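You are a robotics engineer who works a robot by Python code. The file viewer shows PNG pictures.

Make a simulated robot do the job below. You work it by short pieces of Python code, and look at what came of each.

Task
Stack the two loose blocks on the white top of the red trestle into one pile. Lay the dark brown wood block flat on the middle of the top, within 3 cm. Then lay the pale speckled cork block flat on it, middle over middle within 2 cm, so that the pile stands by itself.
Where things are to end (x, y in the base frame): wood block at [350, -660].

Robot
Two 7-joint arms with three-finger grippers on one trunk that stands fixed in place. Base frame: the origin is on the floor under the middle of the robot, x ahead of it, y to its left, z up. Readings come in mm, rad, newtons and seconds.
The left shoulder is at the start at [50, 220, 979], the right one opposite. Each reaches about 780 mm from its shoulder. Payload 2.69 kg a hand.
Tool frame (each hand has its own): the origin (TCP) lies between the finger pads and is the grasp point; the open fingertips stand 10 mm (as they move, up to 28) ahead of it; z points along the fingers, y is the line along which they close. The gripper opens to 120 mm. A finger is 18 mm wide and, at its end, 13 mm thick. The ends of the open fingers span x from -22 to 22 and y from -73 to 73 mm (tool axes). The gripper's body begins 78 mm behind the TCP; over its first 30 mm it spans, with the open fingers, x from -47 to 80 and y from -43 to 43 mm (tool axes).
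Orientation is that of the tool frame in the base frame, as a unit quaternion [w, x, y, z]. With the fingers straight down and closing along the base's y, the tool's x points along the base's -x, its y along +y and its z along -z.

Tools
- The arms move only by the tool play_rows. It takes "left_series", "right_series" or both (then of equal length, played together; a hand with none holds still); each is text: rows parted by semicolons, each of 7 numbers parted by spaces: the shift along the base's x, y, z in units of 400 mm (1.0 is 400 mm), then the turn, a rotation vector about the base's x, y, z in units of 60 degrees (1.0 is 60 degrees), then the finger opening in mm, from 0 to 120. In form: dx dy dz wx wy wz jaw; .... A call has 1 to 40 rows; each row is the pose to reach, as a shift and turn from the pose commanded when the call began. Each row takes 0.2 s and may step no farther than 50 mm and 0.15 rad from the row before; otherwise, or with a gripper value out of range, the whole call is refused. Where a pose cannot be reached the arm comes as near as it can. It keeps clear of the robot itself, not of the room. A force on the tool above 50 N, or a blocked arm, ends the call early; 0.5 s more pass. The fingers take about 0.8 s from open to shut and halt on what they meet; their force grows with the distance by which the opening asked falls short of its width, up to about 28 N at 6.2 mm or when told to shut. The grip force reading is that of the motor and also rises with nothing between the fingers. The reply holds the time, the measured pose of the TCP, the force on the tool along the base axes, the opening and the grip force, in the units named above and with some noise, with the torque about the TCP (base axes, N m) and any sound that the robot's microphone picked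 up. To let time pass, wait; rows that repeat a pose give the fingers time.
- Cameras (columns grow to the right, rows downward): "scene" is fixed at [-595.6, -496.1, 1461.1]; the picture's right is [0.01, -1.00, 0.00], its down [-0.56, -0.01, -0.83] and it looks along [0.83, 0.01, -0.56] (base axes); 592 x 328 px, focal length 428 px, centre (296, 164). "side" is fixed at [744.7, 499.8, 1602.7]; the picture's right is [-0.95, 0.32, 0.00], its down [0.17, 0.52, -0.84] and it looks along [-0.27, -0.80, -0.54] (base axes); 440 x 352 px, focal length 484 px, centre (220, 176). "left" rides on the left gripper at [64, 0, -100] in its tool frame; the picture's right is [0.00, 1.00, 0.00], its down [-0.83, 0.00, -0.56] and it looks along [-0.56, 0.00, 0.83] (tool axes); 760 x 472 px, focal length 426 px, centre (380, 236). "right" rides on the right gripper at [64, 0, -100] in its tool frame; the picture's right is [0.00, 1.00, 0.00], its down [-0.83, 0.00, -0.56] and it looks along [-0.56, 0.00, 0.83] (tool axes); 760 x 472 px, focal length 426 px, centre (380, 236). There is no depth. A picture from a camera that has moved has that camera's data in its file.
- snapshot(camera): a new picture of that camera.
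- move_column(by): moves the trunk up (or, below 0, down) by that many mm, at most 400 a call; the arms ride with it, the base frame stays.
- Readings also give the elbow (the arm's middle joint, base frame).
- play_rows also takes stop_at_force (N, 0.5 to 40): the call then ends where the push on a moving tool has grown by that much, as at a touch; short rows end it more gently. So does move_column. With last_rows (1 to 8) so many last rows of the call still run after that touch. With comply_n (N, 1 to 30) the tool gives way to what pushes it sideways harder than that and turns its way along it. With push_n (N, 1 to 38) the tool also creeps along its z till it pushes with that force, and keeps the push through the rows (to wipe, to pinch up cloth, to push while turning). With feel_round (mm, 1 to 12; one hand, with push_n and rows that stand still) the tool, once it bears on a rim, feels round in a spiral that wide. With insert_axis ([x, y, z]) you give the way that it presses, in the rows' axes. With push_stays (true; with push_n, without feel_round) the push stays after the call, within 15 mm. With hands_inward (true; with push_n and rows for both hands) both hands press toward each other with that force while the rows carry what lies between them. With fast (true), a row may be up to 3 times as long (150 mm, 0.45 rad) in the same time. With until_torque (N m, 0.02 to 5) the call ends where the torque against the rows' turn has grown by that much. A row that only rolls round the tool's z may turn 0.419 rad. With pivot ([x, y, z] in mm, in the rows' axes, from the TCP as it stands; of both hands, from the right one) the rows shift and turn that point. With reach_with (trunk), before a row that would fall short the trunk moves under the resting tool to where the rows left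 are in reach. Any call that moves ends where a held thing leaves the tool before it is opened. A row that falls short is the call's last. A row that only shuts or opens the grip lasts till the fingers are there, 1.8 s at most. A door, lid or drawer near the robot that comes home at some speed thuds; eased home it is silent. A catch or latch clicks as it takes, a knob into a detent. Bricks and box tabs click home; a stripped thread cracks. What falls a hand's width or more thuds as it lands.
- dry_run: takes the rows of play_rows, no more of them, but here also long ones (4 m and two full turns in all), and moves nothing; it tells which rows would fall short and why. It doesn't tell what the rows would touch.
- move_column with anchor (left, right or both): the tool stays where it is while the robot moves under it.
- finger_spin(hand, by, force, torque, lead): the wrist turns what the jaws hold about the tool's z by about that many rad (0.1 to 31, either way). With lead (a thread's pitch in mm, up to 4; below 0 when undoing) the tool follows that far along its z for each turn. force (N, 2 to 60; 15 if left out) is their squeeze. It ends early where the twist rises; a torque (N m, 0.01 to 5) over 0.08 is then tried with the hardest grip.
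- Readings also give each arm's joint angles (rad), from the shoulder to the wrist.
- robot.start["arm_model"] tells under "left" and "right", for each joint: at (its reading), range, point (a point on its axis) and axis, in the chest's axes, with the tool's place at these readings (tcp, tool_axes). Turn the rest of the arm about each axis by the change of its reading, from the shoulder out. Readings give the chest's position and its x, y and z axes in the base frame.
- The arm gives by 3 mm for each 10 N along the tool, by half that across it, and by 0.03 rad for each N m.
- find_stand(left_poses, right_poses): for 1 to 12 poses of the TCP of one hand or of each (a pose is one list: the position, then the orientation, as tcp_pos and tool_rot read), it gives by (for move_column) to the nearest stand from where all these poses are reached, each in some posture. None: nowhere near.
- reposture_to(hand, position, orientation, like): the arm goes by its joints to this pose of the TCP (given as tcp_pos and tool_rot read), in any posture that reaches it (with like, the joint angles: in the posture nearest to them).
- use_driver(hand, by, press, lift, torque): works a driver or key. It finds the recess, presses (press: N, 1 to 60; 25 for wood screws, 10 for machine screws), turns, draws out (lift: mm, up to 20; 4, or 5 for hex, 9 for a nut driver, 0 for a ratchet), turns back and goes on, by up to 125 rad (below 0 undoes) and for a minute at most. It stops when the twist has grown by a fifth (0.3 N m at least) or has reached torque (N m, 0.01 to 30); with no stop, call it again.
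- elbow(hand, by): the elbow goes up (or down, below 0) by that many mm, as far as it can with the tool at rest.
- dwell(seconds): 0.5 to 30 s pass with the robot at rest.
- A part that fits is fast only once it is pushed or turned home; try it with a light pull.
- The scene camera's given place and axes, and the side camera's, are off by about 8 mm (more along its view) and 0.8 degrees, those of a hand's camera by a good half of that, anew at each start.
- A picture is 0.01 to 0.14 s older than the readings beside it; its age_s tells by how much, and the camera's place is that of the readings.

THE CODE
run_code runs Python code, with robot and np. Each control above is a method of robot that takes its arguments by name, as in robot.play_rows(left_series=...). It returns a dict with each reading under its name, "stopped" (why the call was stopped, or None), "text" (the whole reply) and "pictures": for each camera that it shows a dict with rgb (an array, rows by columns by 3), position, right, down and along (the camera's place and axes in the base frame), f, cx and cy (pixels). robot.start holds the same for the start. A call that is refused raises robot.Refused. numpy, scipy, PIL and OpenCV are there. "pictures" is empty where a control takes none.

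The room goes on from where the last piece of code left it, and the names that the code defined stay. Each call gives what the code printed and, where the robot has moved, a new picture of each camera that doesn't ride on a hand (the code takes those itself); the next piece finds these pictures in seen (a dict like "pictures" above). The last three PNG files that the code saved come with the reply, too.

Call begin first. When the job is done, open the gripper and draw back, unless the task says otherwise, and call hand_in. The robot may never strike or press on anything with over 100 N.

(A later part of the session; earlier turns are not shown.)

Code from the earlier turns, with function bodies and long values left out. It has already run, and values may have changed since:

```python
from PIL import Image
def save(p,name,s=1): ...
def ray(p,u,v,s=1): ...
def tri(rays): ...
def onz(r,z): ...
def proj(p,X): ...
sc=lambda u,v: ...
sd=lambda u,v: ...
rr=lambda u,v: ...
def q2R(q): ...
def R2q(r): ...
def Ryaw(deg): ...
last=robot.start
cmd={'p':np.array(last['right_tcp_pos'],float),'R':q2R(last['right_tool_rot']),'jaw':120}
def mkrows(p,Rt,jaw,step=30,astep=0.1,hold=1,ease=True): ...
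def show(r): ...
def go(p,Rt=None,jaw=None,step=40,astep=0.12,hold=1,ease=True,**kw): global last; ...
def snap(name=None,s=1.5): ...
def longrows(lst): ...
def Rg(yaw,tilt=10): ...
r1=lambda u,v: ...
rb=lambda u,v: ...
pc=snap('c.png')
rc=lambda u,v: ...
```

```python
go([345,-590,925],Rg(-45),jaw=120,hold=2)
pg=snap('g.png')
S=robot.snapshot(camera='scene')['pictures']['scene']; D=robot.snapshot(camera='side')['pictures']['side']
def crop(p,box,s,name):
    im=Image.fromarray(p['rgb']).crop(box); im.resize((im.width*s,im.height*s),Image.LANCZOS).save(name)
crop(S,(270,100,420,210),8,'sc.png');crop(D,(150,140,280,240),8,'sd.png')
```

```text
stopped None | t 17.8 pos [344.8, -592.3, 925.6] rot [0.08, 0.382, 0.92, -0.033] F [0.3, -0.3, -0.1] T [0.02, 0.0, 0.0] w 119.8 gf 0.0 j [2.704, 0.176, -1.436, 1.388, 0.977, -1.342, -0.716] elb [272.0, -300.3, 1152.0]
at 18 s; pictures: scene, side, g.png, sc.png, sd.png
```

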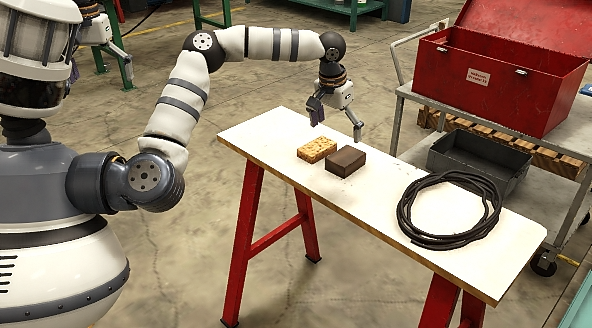

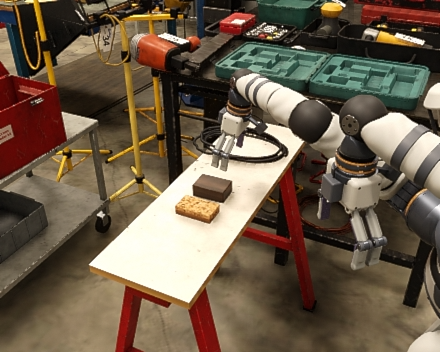

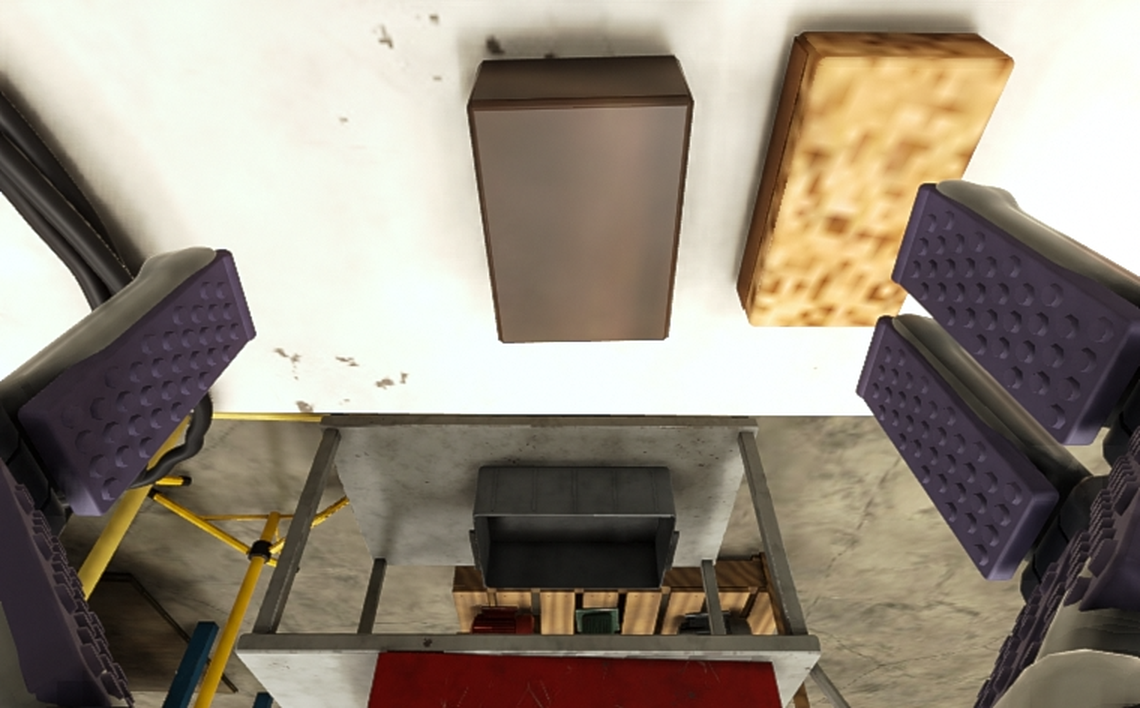

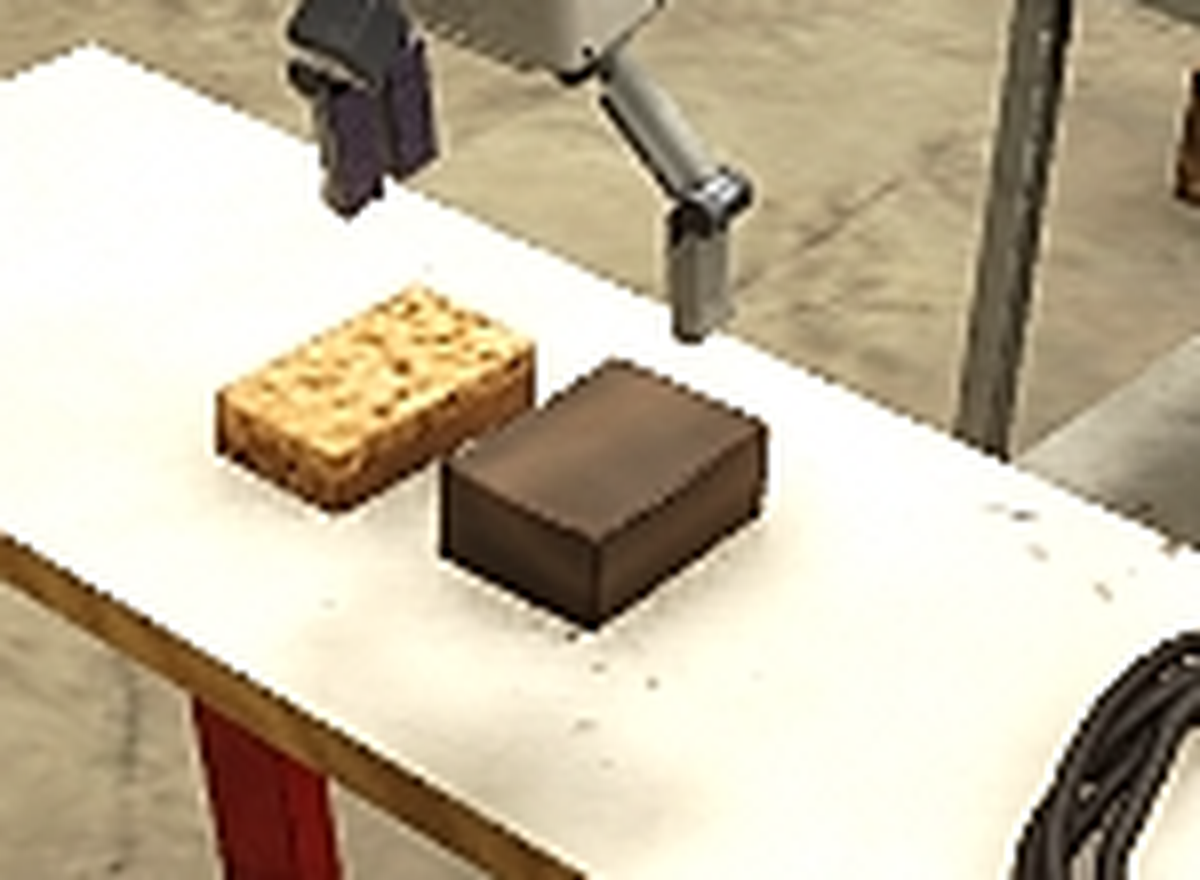

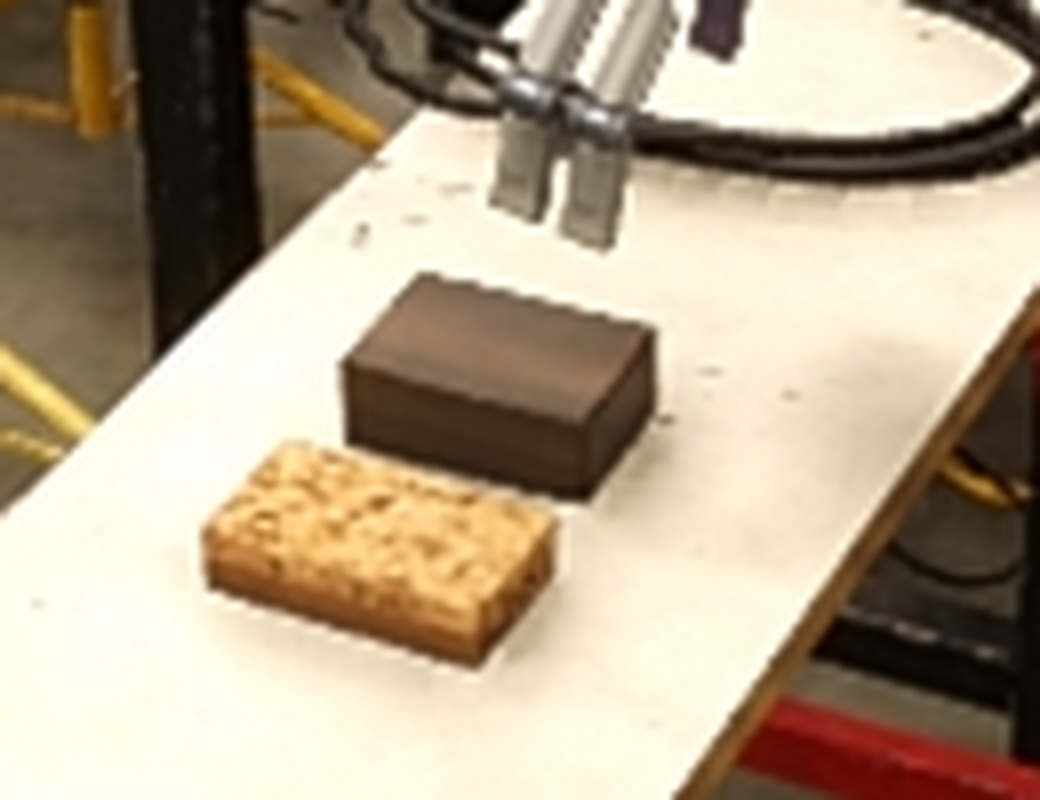

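```python
def quad(p,uvs,z,s=1.5):
    c=np.array([onz(ray(p,u,v,s),z) for u,v in uvs])
    print(z,'ctr',c.mean(0).round(1),'sides',[round(float(np.linalg.norm(c[i]-c[(i+1)%4])),1) for i in range(4)],'yaw',np.degrees(np.arctan2(*(c[2]+c[3]-c[0]-c[1])[[1,0]])).round(1), 'yaw2',(np.degrees(np.arctan2(*(c[0]+c[3]-c[1]-c[2])[[1,0]]))-90).round(1))
    return c
for z in (816,819): cw=quad(pg,[(693,102),(468,106),(499,342),(668,339)],z)
for z in (805,808): cc=quad(pg,[(1014,60),(814,57),(749,325),(893,326)],z)
print(cw,cc)
e=np.array([.7071,.7071,0]); print('gap',cc[1]@e-cw[0]@e, cc[2]@e-cw[3]@e)
print('bottom', [onz(ray(pg,u,v,1.5),780) for u,v in [(677,56),(483,60),(797,35),(977,33)]])
```

```text
816 ctr [ 384.4 -624.   816. ] sides [70.0, 100.1, 70.8, 99.7] yaw -43.3 yaw2 -43.4
819 ctr [ 382.9 -622.6  819. ] sides [69.0, 98.6, 69.7, 98.2] yaw -43.2 yaw2 -43.4
805 ctr [ 454.2 -547.1  805. ] sides [62.9, 111.0, 62.4, 110.7] yaw -44.1 yaw2 -45.2
808 ctr [ 451.8 -546.9  808. ] sides [61.9, 109.5, 61.7, 109.2] yaw -44.1 yaw2 -45.3
[[ 370.8 -563.9  819. ]
 [ 323.3 -613.9  819. ]
 [ 394.9 -681.7  819. ]
 [ 442.6 -630.9  819. ]] [[ 434.6 -487.1  808. ]
 [ 390.5 -530.6  808. ]
 [ 469.2 -606.7  808. ]
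 [ 512.9 -563.2  808. ]]
gap 37.476299999999966 35.92067999999989
bottom [array([ 370.5, -564. ,  780. ]), array([ 323.8, -613.3,  780. ]), array([ 393.9, -530.5,  780. ]), array([ 436.5, -486.4,  780. ])]
at 18 s; pictures: none, as the robot has not moved
```

```python
go([381,-620.5,860],Rg(-43.3),jaw=88,hold=2)
ph=snap('h.png')
go([382.3,-621.8,811.5],hold=2,step=20,stop_at_force=5)
pi_=snap('i.png')
```

```text
stopped None | t 19.0 pos [378.5, -621.6, 861.4] rot [0.08, 0.369, 0.925, -0.032] F [0.2, 0.1, -0.6] T [-0.03, -0.01, 0.01] w 87.6 gf 0.1 j [2.564, 0.312, -1.326, 1.213, 1.047, -1.265, -0.672] elb [286.3, -337.5, 1107.1]
stopped None | t 21.5 pos [383.1, -620.7, 810.4] rot [0.081, 0.368, 0.926, -0.033] F [0.1, 0.2, -0.3] T [0.01, 0.02, -0.01] w 87.6 gf 0.1 j [2.499, 0.326, -1.234, 1.262, 1.087, -1.152, -0.703] elb [291.9, -338.9, 1086.8]
at 22 s; pictures: scene, side, h.png, i.png
```

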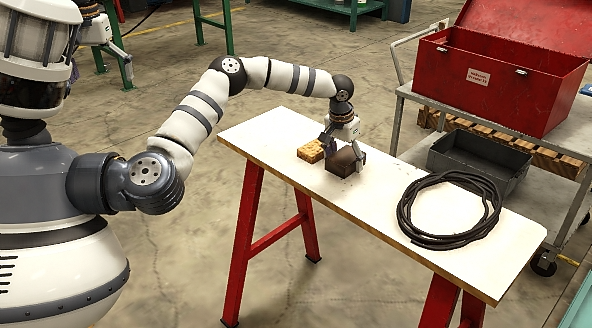

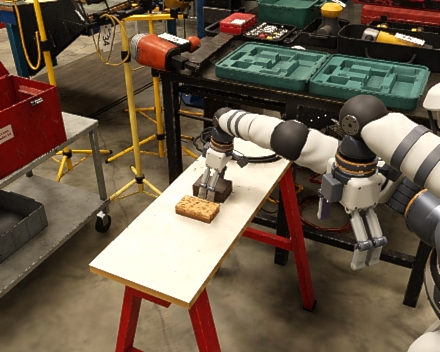

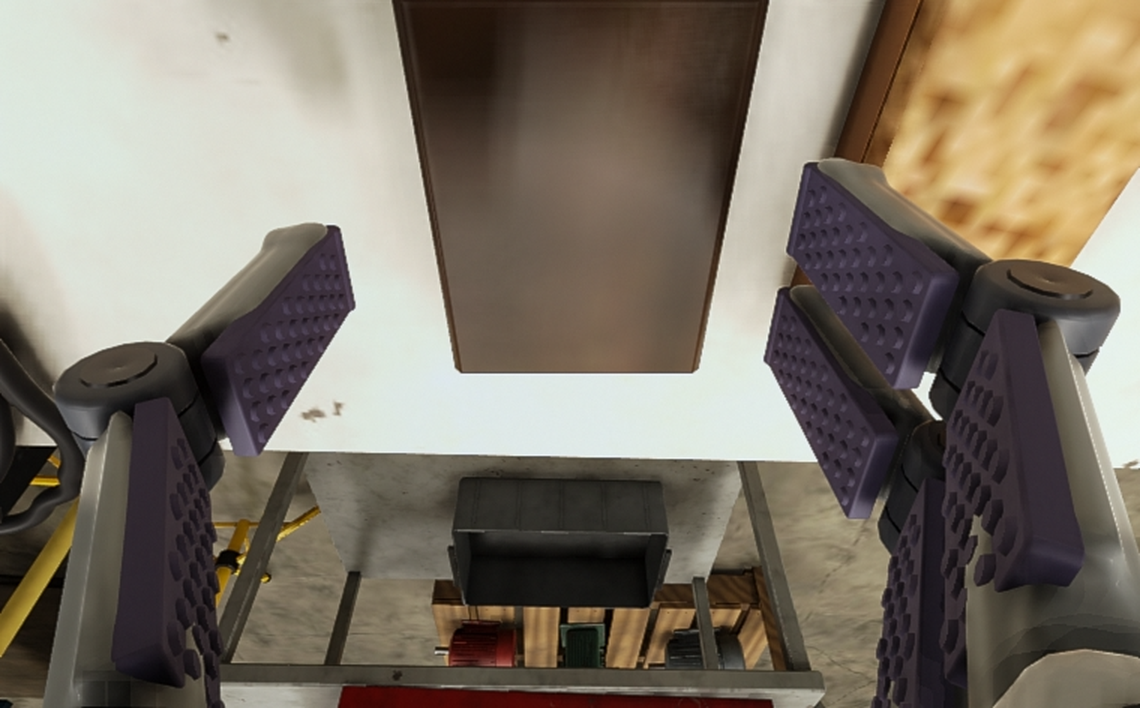

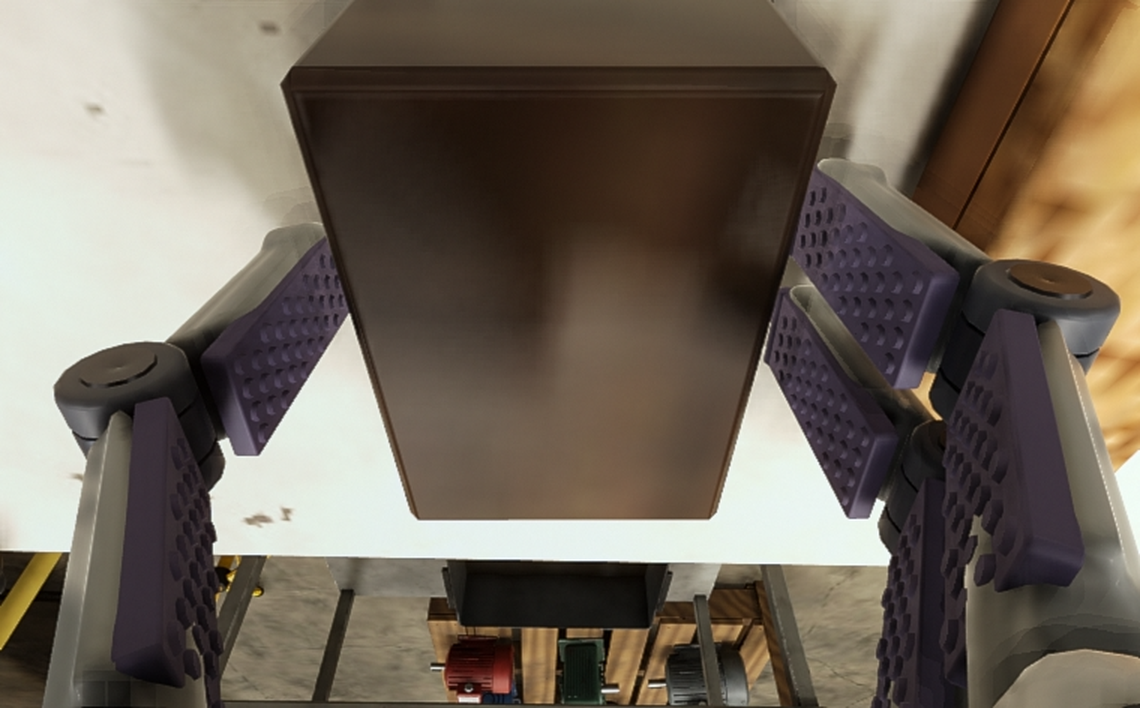

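```python
go(cmd['p'],jaw=76,hold=1)
go(cmd['p'],jaw=0,hold=4)
zg=last['right_tcp_pos'][2]
go(cmd['p']+[0,0,12],step=6,hold=3)
pj=snap('j.png')
```

```text
stopped None | t 22.5 pos [383.1, -620.7, 810.5] rot [0.082, 0.365, 0.927, -0.032] F [-0.2, -0.5, -0.5] T [0.0, 0.02, -0.02] w 75.8 gf 0.1 j [2.503, 0.328, -1.234, 1.262, 1.086, -1.15, -0.712] elb [291.9, -338.9, 1086.8]
stopped None | t 24.1 pos [383.0, -620.5, 810.6] rot [0.081, 0.365, 0.927, -0.033] F [0.2, -0.3, 1.6] T [0.01, 0.05, 0.02] w 70.2 gf 27.8 j [2.503, 0.326, -1.234, 1.264, 1.086, -1.15, -0.712] elb [291.9, -338.9, 1086.8]
stopped None | t 25.6 pos [382.0, -623.6, 823.1] rot [0.081, 0.365, 0.927, -0.033] F [-0.1, -0.2, -1.8] T [0.0, 0.02, 0.03] w 70.2 gf 28.2 j [2.522, 0.33, -1.25, 1.248, 1.066, -1.173, -0.703] elb [290.9, -342.5, 1095.1]
at 26 s; pictures: scene, side, j.png
```

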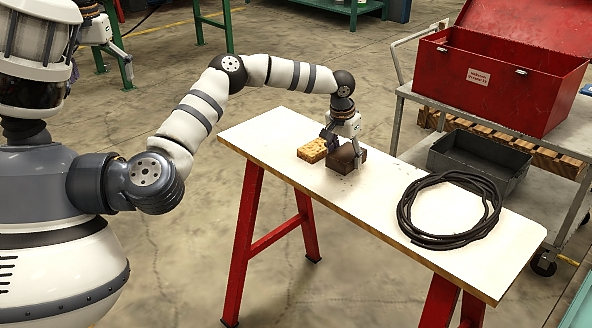

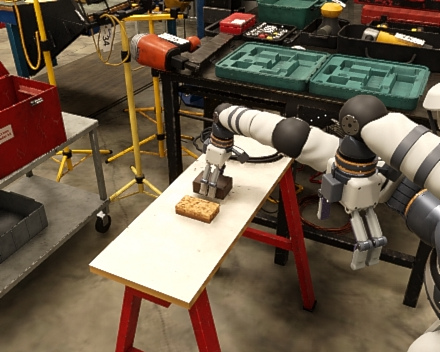

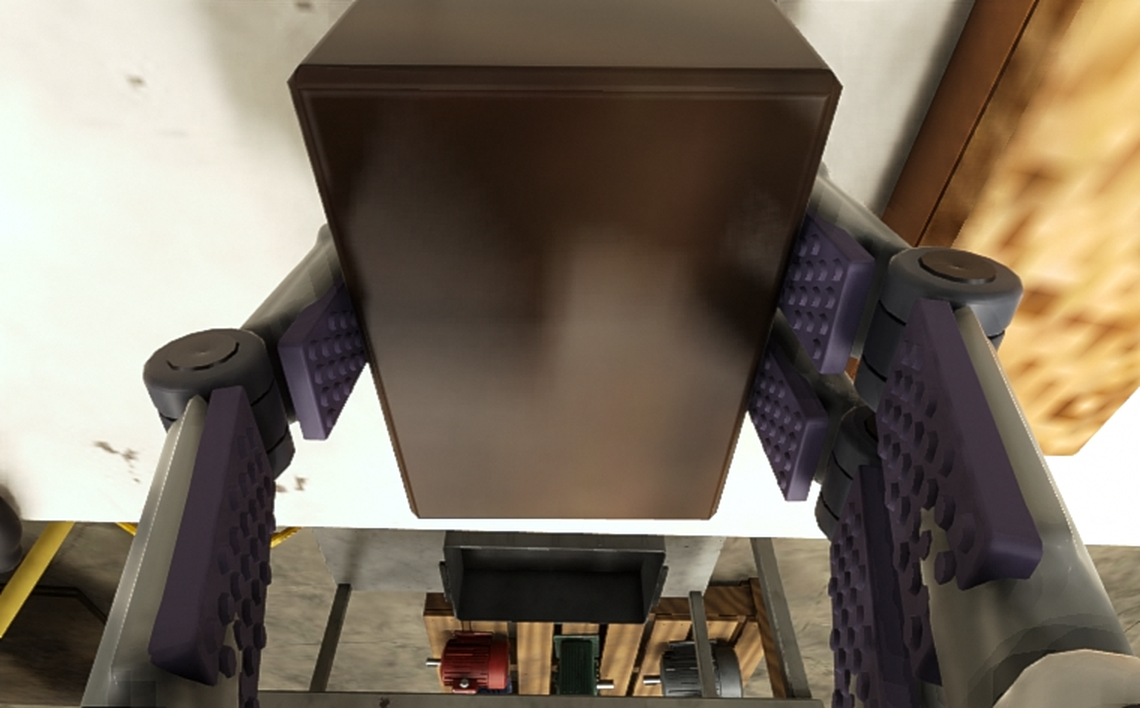

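```python
r=go([350,-659.5,823],Rg(-44.5),step=10,hold=2)
if not r['stopped']:
    r=go([350,-659.5,805],step=2.5,ease=False,hold=0,stop_at_force=4)
    show(robot.dwell(seconds=0.6))
pk=snap('k.png')
```

```text
stopped None | t 27.7 pos [347.8, -659.3, 823.4] rot [0.08, 0.377, 0.922, -0.035] F [-0.4, 0.8, -1.4] T [-0.01, -0.01, 0.01] w 70.2 gf 27.9 j [2.532, 0.445, -1.293, 1.175, 1.061, -1.196, -0.737] elb [276.5, -369.1, 1086.8]
stopped stopped in row 7 (right hand): the force on the tool changed by as much as was asked; the commanded pose now lies on the row's line, as far along as the tool got | t 29.7 pos [349.0, -659.2, 812.9] rot [0.08, 0.378, 0.922, -0.033] F [0.7, 0.3, 1.2] T [0.0, 0.05, -0.05] w 70.2 gf 27.5 j [2.52, 0.456, -1.271, 1.182, 1.065, -1.171, -0.744] elb [277.5, -368.9, 1080.4]
time: 29.7
left_tcp_pos: [341.2, -35.9, 1069.4]
left_tool_rot: [0.0, 0.0, 1.0, 0.0]
left_contact_force: [-0.7, -0.3, -0.4]
left_wrist_torque: [0.0, -0.01, 0.01]
left_grip_width: 120.2
left_gripper_force: 0.1
left_joint angles: [2.976, 0.003, 1.379, 1.157, -0.632, -1.798, 1.173]
left_elbow: [226.3, 194.2, 1206.8]
right_tcp_pos: [349.0, -659.2, 812.9]
right_tool_rot: [0.08, 0.378, 0.922, -0.033]
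right_contact_force: [0.7, 0.3, 1.2]
right_wrist_torque: [0.0, 0.05, -0.05]
right_grip_width: 70.2
right_gripper_force: 27.5
right_joint angles: [2.52, 0.456, -1.271, 1.182, 1.065, -1.171, -0.744]
right_elbow: [277.5, -368.9, 1080.4]
right joints allow a turn about the tool's z of: [3.84, -2.618]
trunk travel left (down, up): [-345.0, 93.0]
chest position: [33.6, 0.1, 982.7]
chest axes: [[0.8965, 0.0, -0.4431], [0.0, 1.0, 0.0], [0.4431, 0.0, 0.8965]]
stopped in row 7 (right hand): the force on the tool changed by as much as was asked; the commanded pose now lies on the row's line, as far along as the tool got
stopped None | t 30.3 pos [349.0, -659.2, 812.9] rot [0.08, 0.378, 0.922, -0.034] F [-0.4, 0.9, -0.5] T [-0.04, -0.08, -0.02] w 70.2 gf 27.5 j [2.52, 0.456, -1.271, 1.182, 1.065, -1.173, -0.744] elb [277.5, -368.9, 1080.4]
at 30 s; pictures: scene, side, k.png
```

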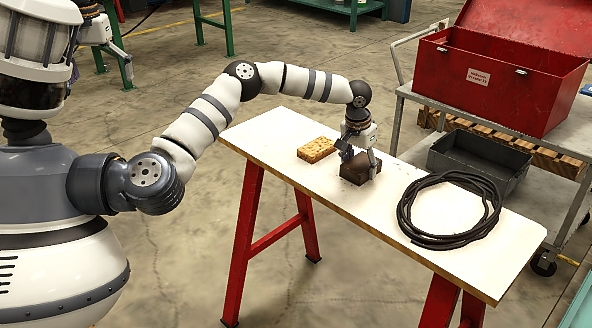

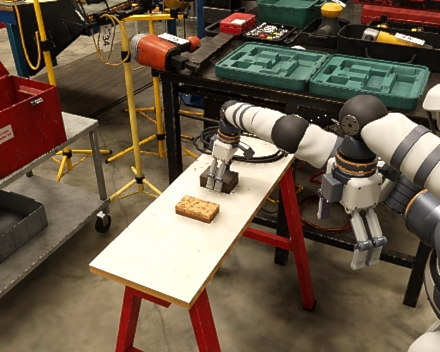

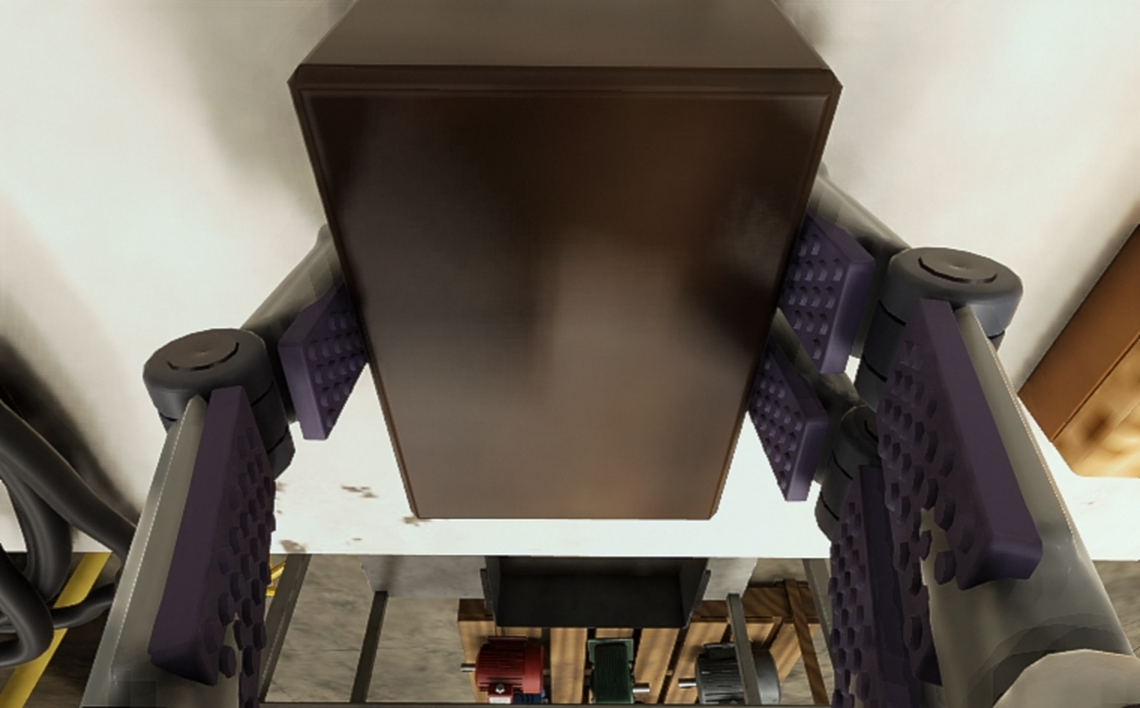

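```python
go(cmd['p']+[0,0,-1.2],hold=2)
go(cmd['p'],jaw=76,hold=3)
go(cmd['p'],jaw=96,hold=3)
go(cmd['p']+[-4,4,55],step=20,hold=1)
go([360,-585,935],Rg(-44.5),jaw=120,hold=3)
pl=snap('l.png')
```

```text
stopped None | t 31.0 pos [350.1, -659.3, 813.5] rot [0.08, 0.378, 0.922, -0.033] F [0.6, 0.0, 2.9] T [0.11, 0.08, -0.01] w 70.2 gf 27.4 j [2.522, 0.456, -1.271, 1.185, 1.065, -1.171, -0.747] elb [278.7, -372.5, 1082.2]
stopped None | t 33.2 pos [350.0, -659.2, 813.5] rot [0.08, 0.378, 0.922, -0.033] F [-0.5, 0.4, 0.1] T [0.01, 0.02, -0.01] w 75.7 gf 0.2 j [2.522, 0.454, -1.269, 1.187, 1.065, -1.169, -0.747] elb [278.7, -372.5, 1082.2]
stopped None | t 34.6 pos [350.0, -659.2, 813.5] rot [0.08, 0.378, 0.922, -0.033] F [1.0, -0.1, -0.4] T [0.01, 0.01, 0.03] w 95.5 gf 0.1 j [2.522, 0.454, -1.269, 1.187, 1.065, -1.169, -0.747] elb [278.7, -372.5, 1082.2]
stopped None | t 36.0 pos [346.2, -656.4, 868.4] rot [0.08, 0.378, 0.922, -0.034] F [-0.2, 0.8, 0.3] T [-0.02, 0.02, 0.0] w 95.5 gf 0.0 j [2.62, 0.428, -1.347, 1.147, 0.99, -1.271, -0.702] elb [265.1, -366.2, 1109.4]
stopped None | t 37.5 pos [361.7, -587.5, 934.3] rot [0.08, 0.378, 0.922, -0.034] F [0.6, -0.2, -0.2] T [0.0, -0.02, -0.03] w 119.3 gf 0.0 j [2.723, 0.168, -1.415, 1.33, 0.944, -1.363, -0.654] elb [269.9, -295.9, 1152.1]
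at 38 s; pictures: scene, side, l.png
```

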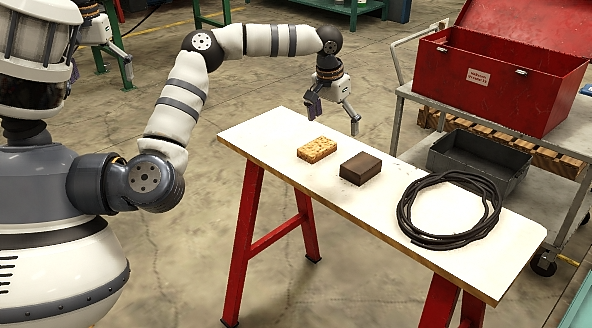

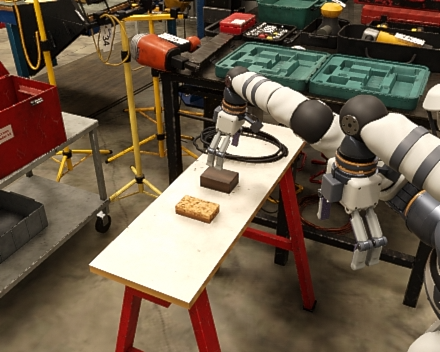

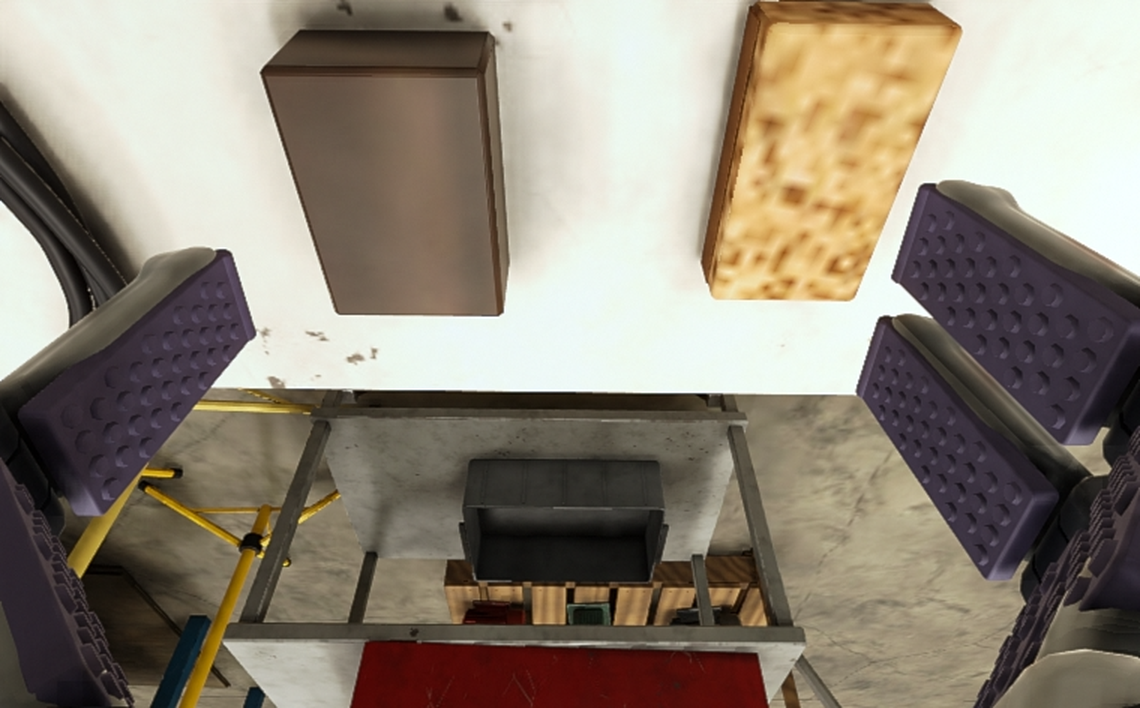

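```python
cw=quad(pl,[(484,73),(261,72),(336,314),(502,316)],819)
cc=quad(pl,[(962,29),(762,24),(712,298),(853,301)],808)
WC=cw.mean(0);CC=cc.mean(0)
go([CC[0]-10,CC[1]+10,870],Rg(-44.8),jaw=88,hold=3)
pm=snap('m.png')
```

```text
819 ctr [ 349.2 -660.2  819. ] sides [69.4, 98.4, 69.3, 99.1] yaw -45.2 yaw2 -44.7
808 ctr [ 452.8 -546.6  808. ] sides [62.9, 109.1, 61.0, 109.2] yaw -44.1 yaw2 -45.6
stopped None | t 39.2 pos [445.1, -537.1, 867.9] rot [0.08, 0.378, 0.922, -0.034] F [-0.2, -0.5, -1.2] T [-0.02, 0.01, -0.01] w 87.7 gf 0.0 j [2.55, 0.061, -1.262, 1.304, 1.054, -1.264, -0.476] elb [309.0, -265.8, 1113.0]
at 39 s; pictures: scene, side, m.png
```

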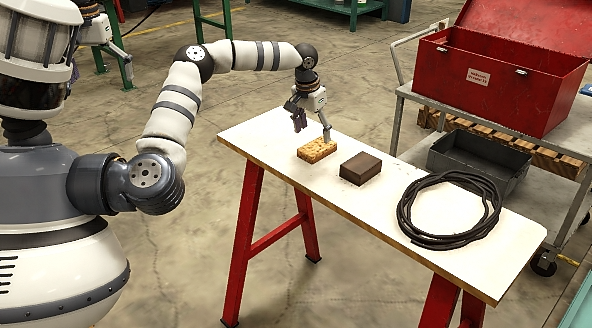

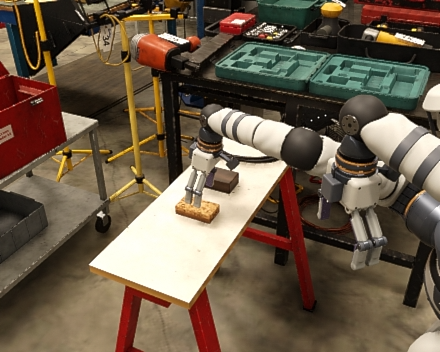

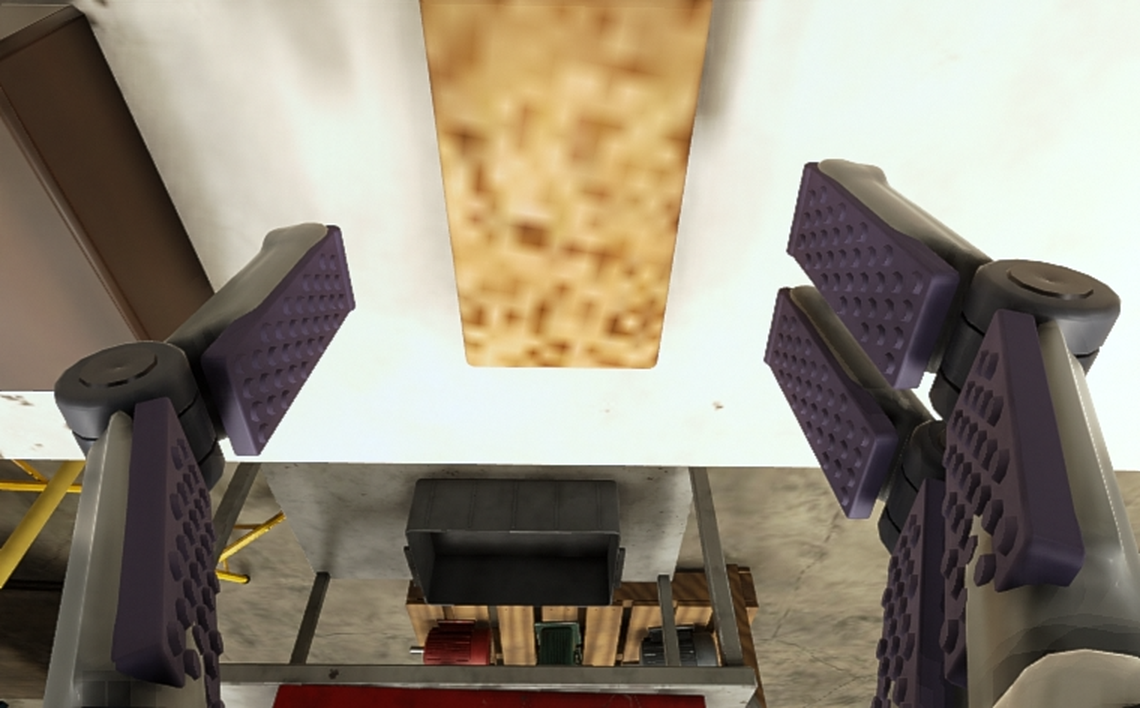

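```python
r=go([CC[0]-1,CC[1]+1,811],hold=2,step=20,stop_at_force=5)
pn=snap('n.png')
if not r['stopped']:
    go(cmd['p'],jaw=70,hold=2)
    go(cmd['p'],jaw=0,hold=4)
    G=np.array(last['right_tcp_pos'])
    po=snap('o.png')
```

```text
stopped None | t 42.2 pos [453.5, -545.9, 809.7] rot [0.079, 0.378, 0.922, -0.034] F [-0.1, -0.2, -0.2] T [0.04, -0.01, -0.01] w 87.7 gf 0.0 j [2.45, 0.105, -1.194, 1.288, 1.121, -1.166, -0.492] elb [317.2, -276.8, 1076.9]
stopped None | t 43.4 pos [453.5, -546.0, 809.7] rot [0.08, 0.378, 0.922, -0.034] F [0.4, 0.5, -0.5] T [-0.01, 0.01, 0.01] w 69.5 gf 0.0 j [2.45, 0.105, -1.194, 1.288, 1.121, -1.166, -0.492] elb [317.2, -276.8, 1076.9]
stopped None | t 45.0 pos [453.4, -545.8, 810.0] rot [0.079, 0.378, 0.922, -0.034] F [-1.2, 0.0, -0.1] T [0.0, -0.01, -0.02] w 61.8 gf 27.7 j [2.452, 0.103, -1.194, 1.288, 1.121, -1.166, -0.492] elb [317.0, -275.2, 1079.3]
at 45 s; pictures: scene, side, n.png, o.png
```

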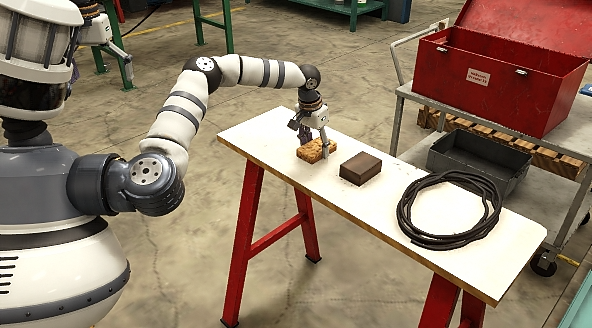

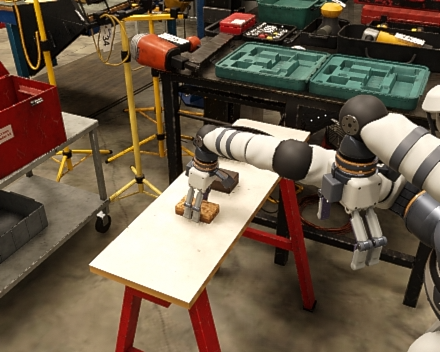

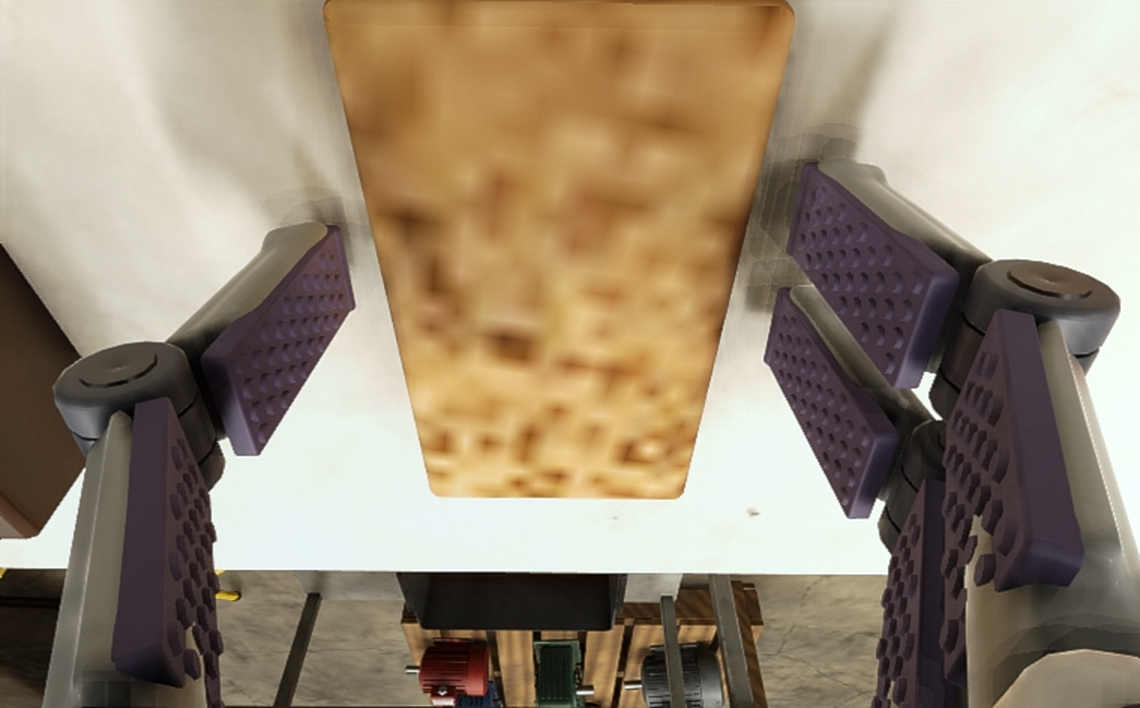

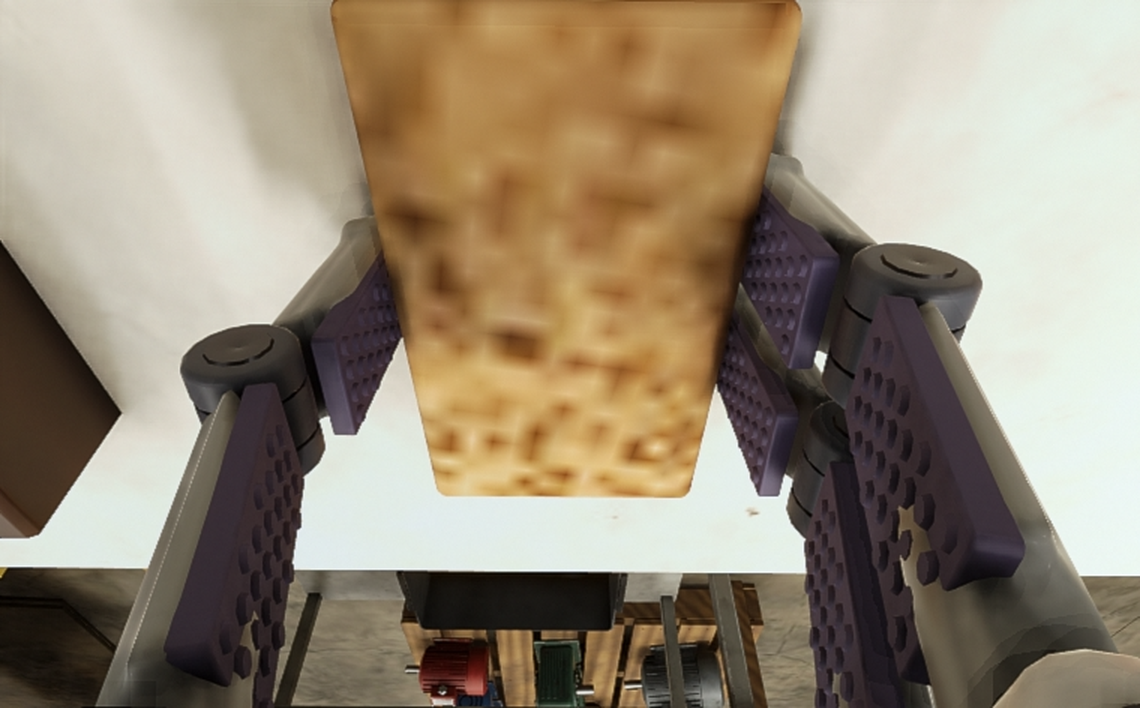

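```python
c=quad(po,[(802,10),(331,6),(439,495),(689,497)],808)
off=c.mean(0)[:2]-G[:2]; print('offset',off)
r=go(cmd['p']+[0,0,12],step=8,hold=1)
if not r['stopped']: r=go([440,-560,864],step=14,hold=1)
if not r['stopped']: r=go([WC[0]-off[0],WC[1]-off[1],864],step=14,hold=3)
pq=snap('q.png')
```

```text
808 ctr [ 451.8 -543.4  808. ] sides [60.1, 109.2, 61.4, 109.5] yaw -44.8 yaw2 -44.7
offset [-1.575  2.375]
stopped None | t 46.0 pos [452.0, -547.3, 822.5] rot [0.079, 0.378, 0.922, -0.034] F [0.0, -0.3, 0.8] T [0.03, -0.02, -0.03] w 61.8 gf 27.7 j [2.473, 0.105, -1.208, 1.278, 1.1, -1.189, -0.485] elb [315.2, -276.5, 1085.4]
stopped None | t 47.5 pos [440.3, -560.0, 864.3] rot [0.079, 0.378, 0.922, -0.034] F [0.0, 0.9, -0.5] T [-0.01, -0.01, 0.0] w 61.8 gf 27.7 j [2.536, 0.136, -1.278, 1.227, 1.054, -1.279, -0.485] elb [304.2, -286.5, 1102.7]
stopped None | t 51.4 pos [352.4, -662.6, 863.1] rot [0.08, 0.378, 0.922, -0.034] F [0.1, -0.4, -0.5] T [0.04, -0.01, 0.02] w 61.8 gf 28.2 j [2.604, 0.459, -1.344, 1.079, 0.993, -1.29, -0.672] elb [264.8, -375.5, 1103.0]
at 51 s; pictures: scene, side, q.png
```

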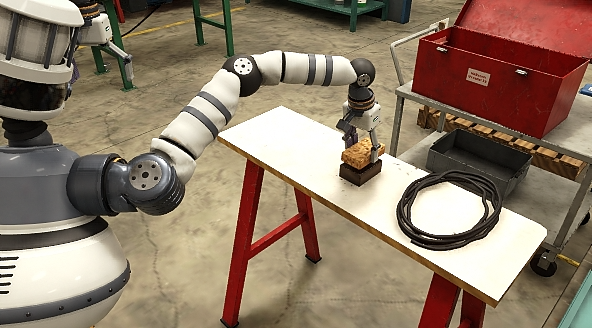

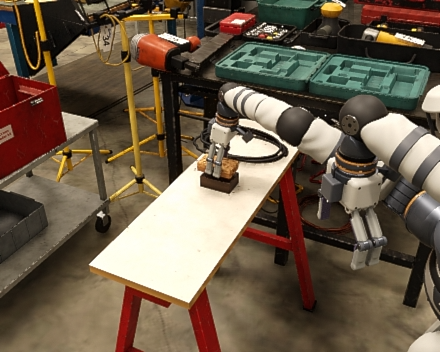

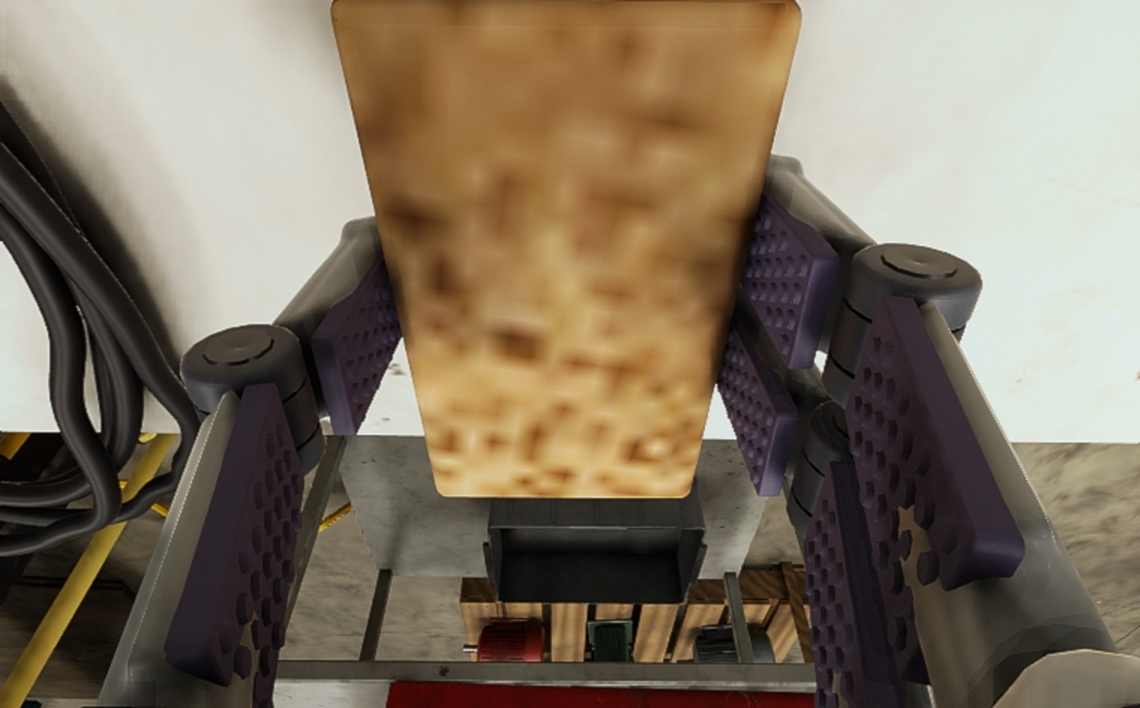

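```python
r=go([350.3,-661.8,843],step=2.5,ease=False,hold=0,stop_at_force=3.5)
show(robot.dwell(seconds=0.6))
S=robot.snapshot(camera='scene')['pictures']['scene']; D=robot.snapshot(camera='side')['pictures']['side']
crop(S,(310,110,410,200),9,'sc.png');crop(D,(170,125,270,210),9,'sd.png')
```

```text
stopped stopped in row 7 (right hand): the force on the tool changed by as much as was asked; the commanded pose now lies on the row's line, as far along as the tool got | t 53.4 pos [349.7, -663.1, 850.5] rot [0.079, 0.378, 0.922, -0.034] F [-0.4, -0.6, 0.1] T [0.02, 0.01, 0.0] w 61.8 gf 27.4 j [2.569, 0.456, -1.342, 1.112, 1.035, -1.267, -0.703] elb [268.0, -373.3, 1094.1]
time: 53.4
left_tcp_pos: [341.2, -35.9, 1069.4]
left_tool_rot: [0.0, 0.0, 1.0, 0.0]
left_contact_force: [0.1, -0.9, 0.1]
left_wrist_torque: [0.0, 0.03, -0.01]
left_grip_width: 120.2
left_gripper_force: 0.1
left_joint angles: [2.962, 0.005, 1.405, 1.155, -0.653, -1.81, 1.185]
left_elbow: [228.4, 193.5, 1202.6]
right_tcp_pos: [349.7, -663.1, 850.5]
right_tool_rot: [0.079, 0.378, 0.922, -0.034]
right_contact_force: [-0.4, -0.6, 0.1]
right_wrist_torque: [0.02, 0.01, 0.0]
right_grip_width: 61.8
right_gripper_force: 27.4
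right_joint angles: [2.569, 0.456, -1.342, 1.112, 1.035, -1.267, -0.703]
right_elbow: [268.0, -373.3, 1094.1]
right joints allow a turn about the tool's z of: [3.665, -2.618]
trunk travel left (down, up): [-345.0, 93.0]
chest position: [33.4, 0.8, 983.3]
chest axes: [[0.8958, 0.0, -0.4445], [0.0, 1.0, 0.0], [0.4445, 0.0, 0.8958]]
stopped in row 7 (right hand): the force on the tool changed by as much as was asked; the commanded pose now lies on the row's line, as far along as the tool got
stopped None | t 54.0 pos [349.7, -663.2, 850.5] rot [0.08, 0.378, 0.922, -0.034] F [0.1, 0.2, 0.3] T [-0.04, 0.0, 0.0] w 61.8 gf 27.6 j [2.569, 0.456, -1.342, 1.112, 1.035, -1.267, -0.703] elb [268.0, -373.3, 1094.1]
at 54 s; pictures: scene, side, sc.png, sd.png
```

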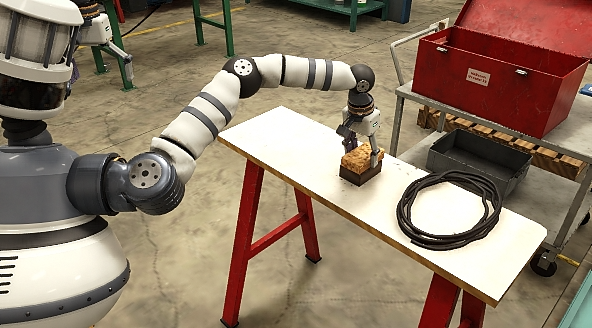

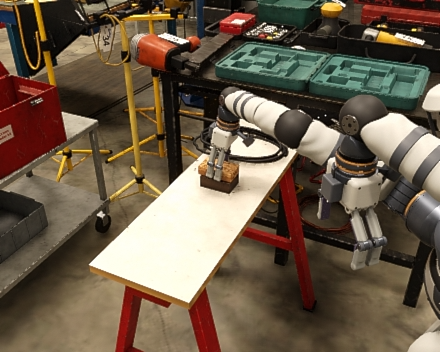

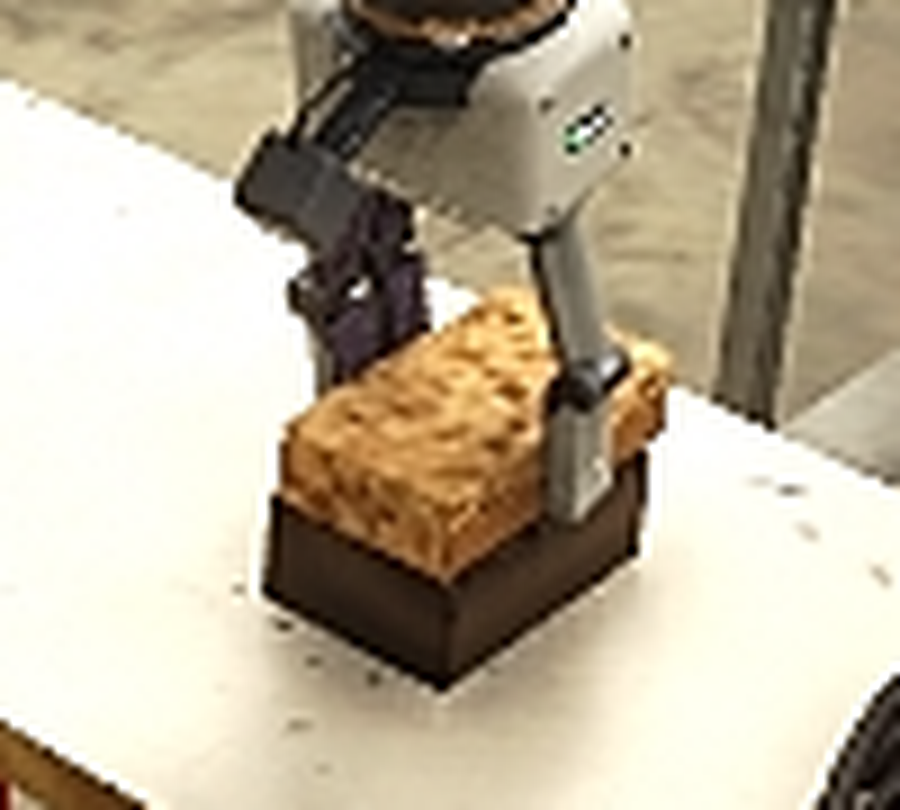

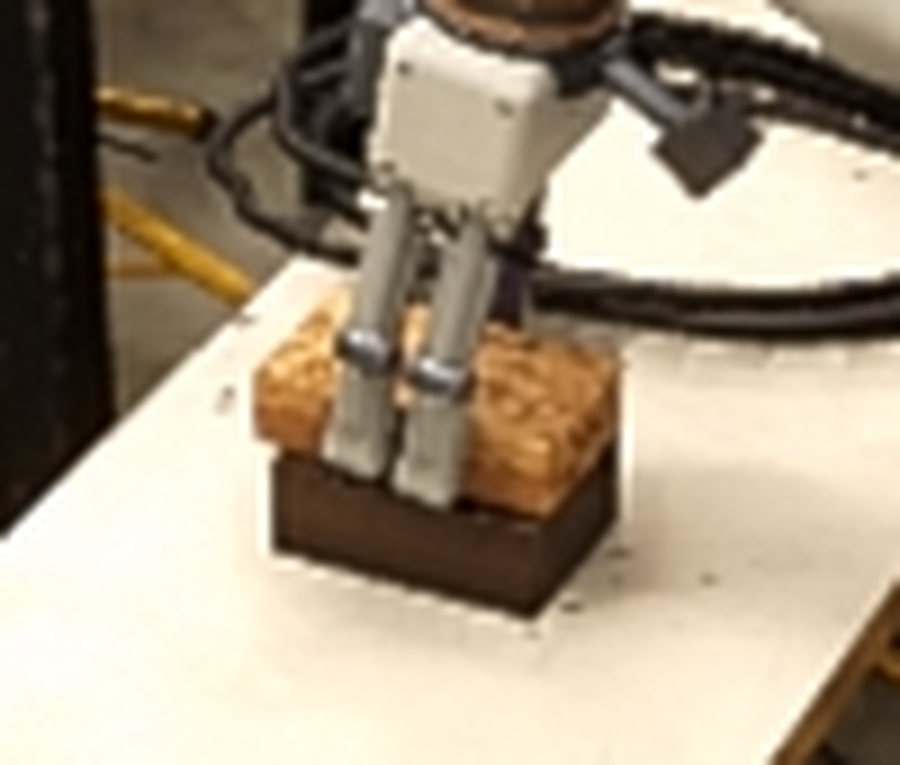

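```python
go(cmd['p'],jaw=68,hold=3)
go(cmd['p'],jaw=96,hold=3)
go(cmd['p']+[-8,8,55],step=18,hold=1)
go([310,-615,950],Rg(-44.8),jaw=120,hold=3)
ps=snap('s.png')
S=robot.snapshot(camera='scene')['pictures']['scene']; D=robot.snapshot(camera='side')['pictures']['side']
crop(S,(310,110,410,200),9,'sc.png');crop(D,(170,125,270,210),9,'sd.png')
```

```text
stopped None | t 55.4 pos [349.7, -663.2, 850.5] rot [0.079, 0.378, 0.922, -0.034] F [-0.3, 0.6, 0.1] T [0.03, 0.01, -0.01] w 68.0 gf 0.0 j [2.569, 0.456, -1.342, 1.112, 1.035, -1.267, -0.703] elb [268.0, -373.3, 1094.1]
stopped None | t 57.0 pos [349.7, -663.2, 850.5] rot [0.079, 0.378, 0.922, -0.034] F [-0.7, 0.6, -0.6] T [0.02, -0.03, 0.01] w 95.9 gf 0.0 j [2.569, 0.456, -1.342, 1.112, 1.035, -1.267, -0.703] elb [268.0, -373.3, 1094.1]
stopped None | t 58.6 pos [343.7, -655.1, 903.6] rot [0.08, 0.378, 0.922, -0.034] F [-0.2, 0.3, -0.7] T [0.01, -0.01, 0.02] w 95.9 gf 0.0 j [2.674, 0.419, -1.414, 1.091, 0.963, -1.361, -0.674] elb [257.7, -366.0, 1121.4]
stopped None | t 59.9 pos [310.0, -614.9, 949.2] rot [0.08, 0.378, 0.922, -0.034] F [-0.5, -0.5, 0.0] T [-0.01, 0.02, 0.05] w 119.8 gf 0.1 j [2.738, 0.244, -1.553, 1.337, 0.983, -1.428, -0.803] elb [259.5, -319.7, 1151.9]
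at 60 s; pictures: scene, side, s.png, sc.png, sd.png
```

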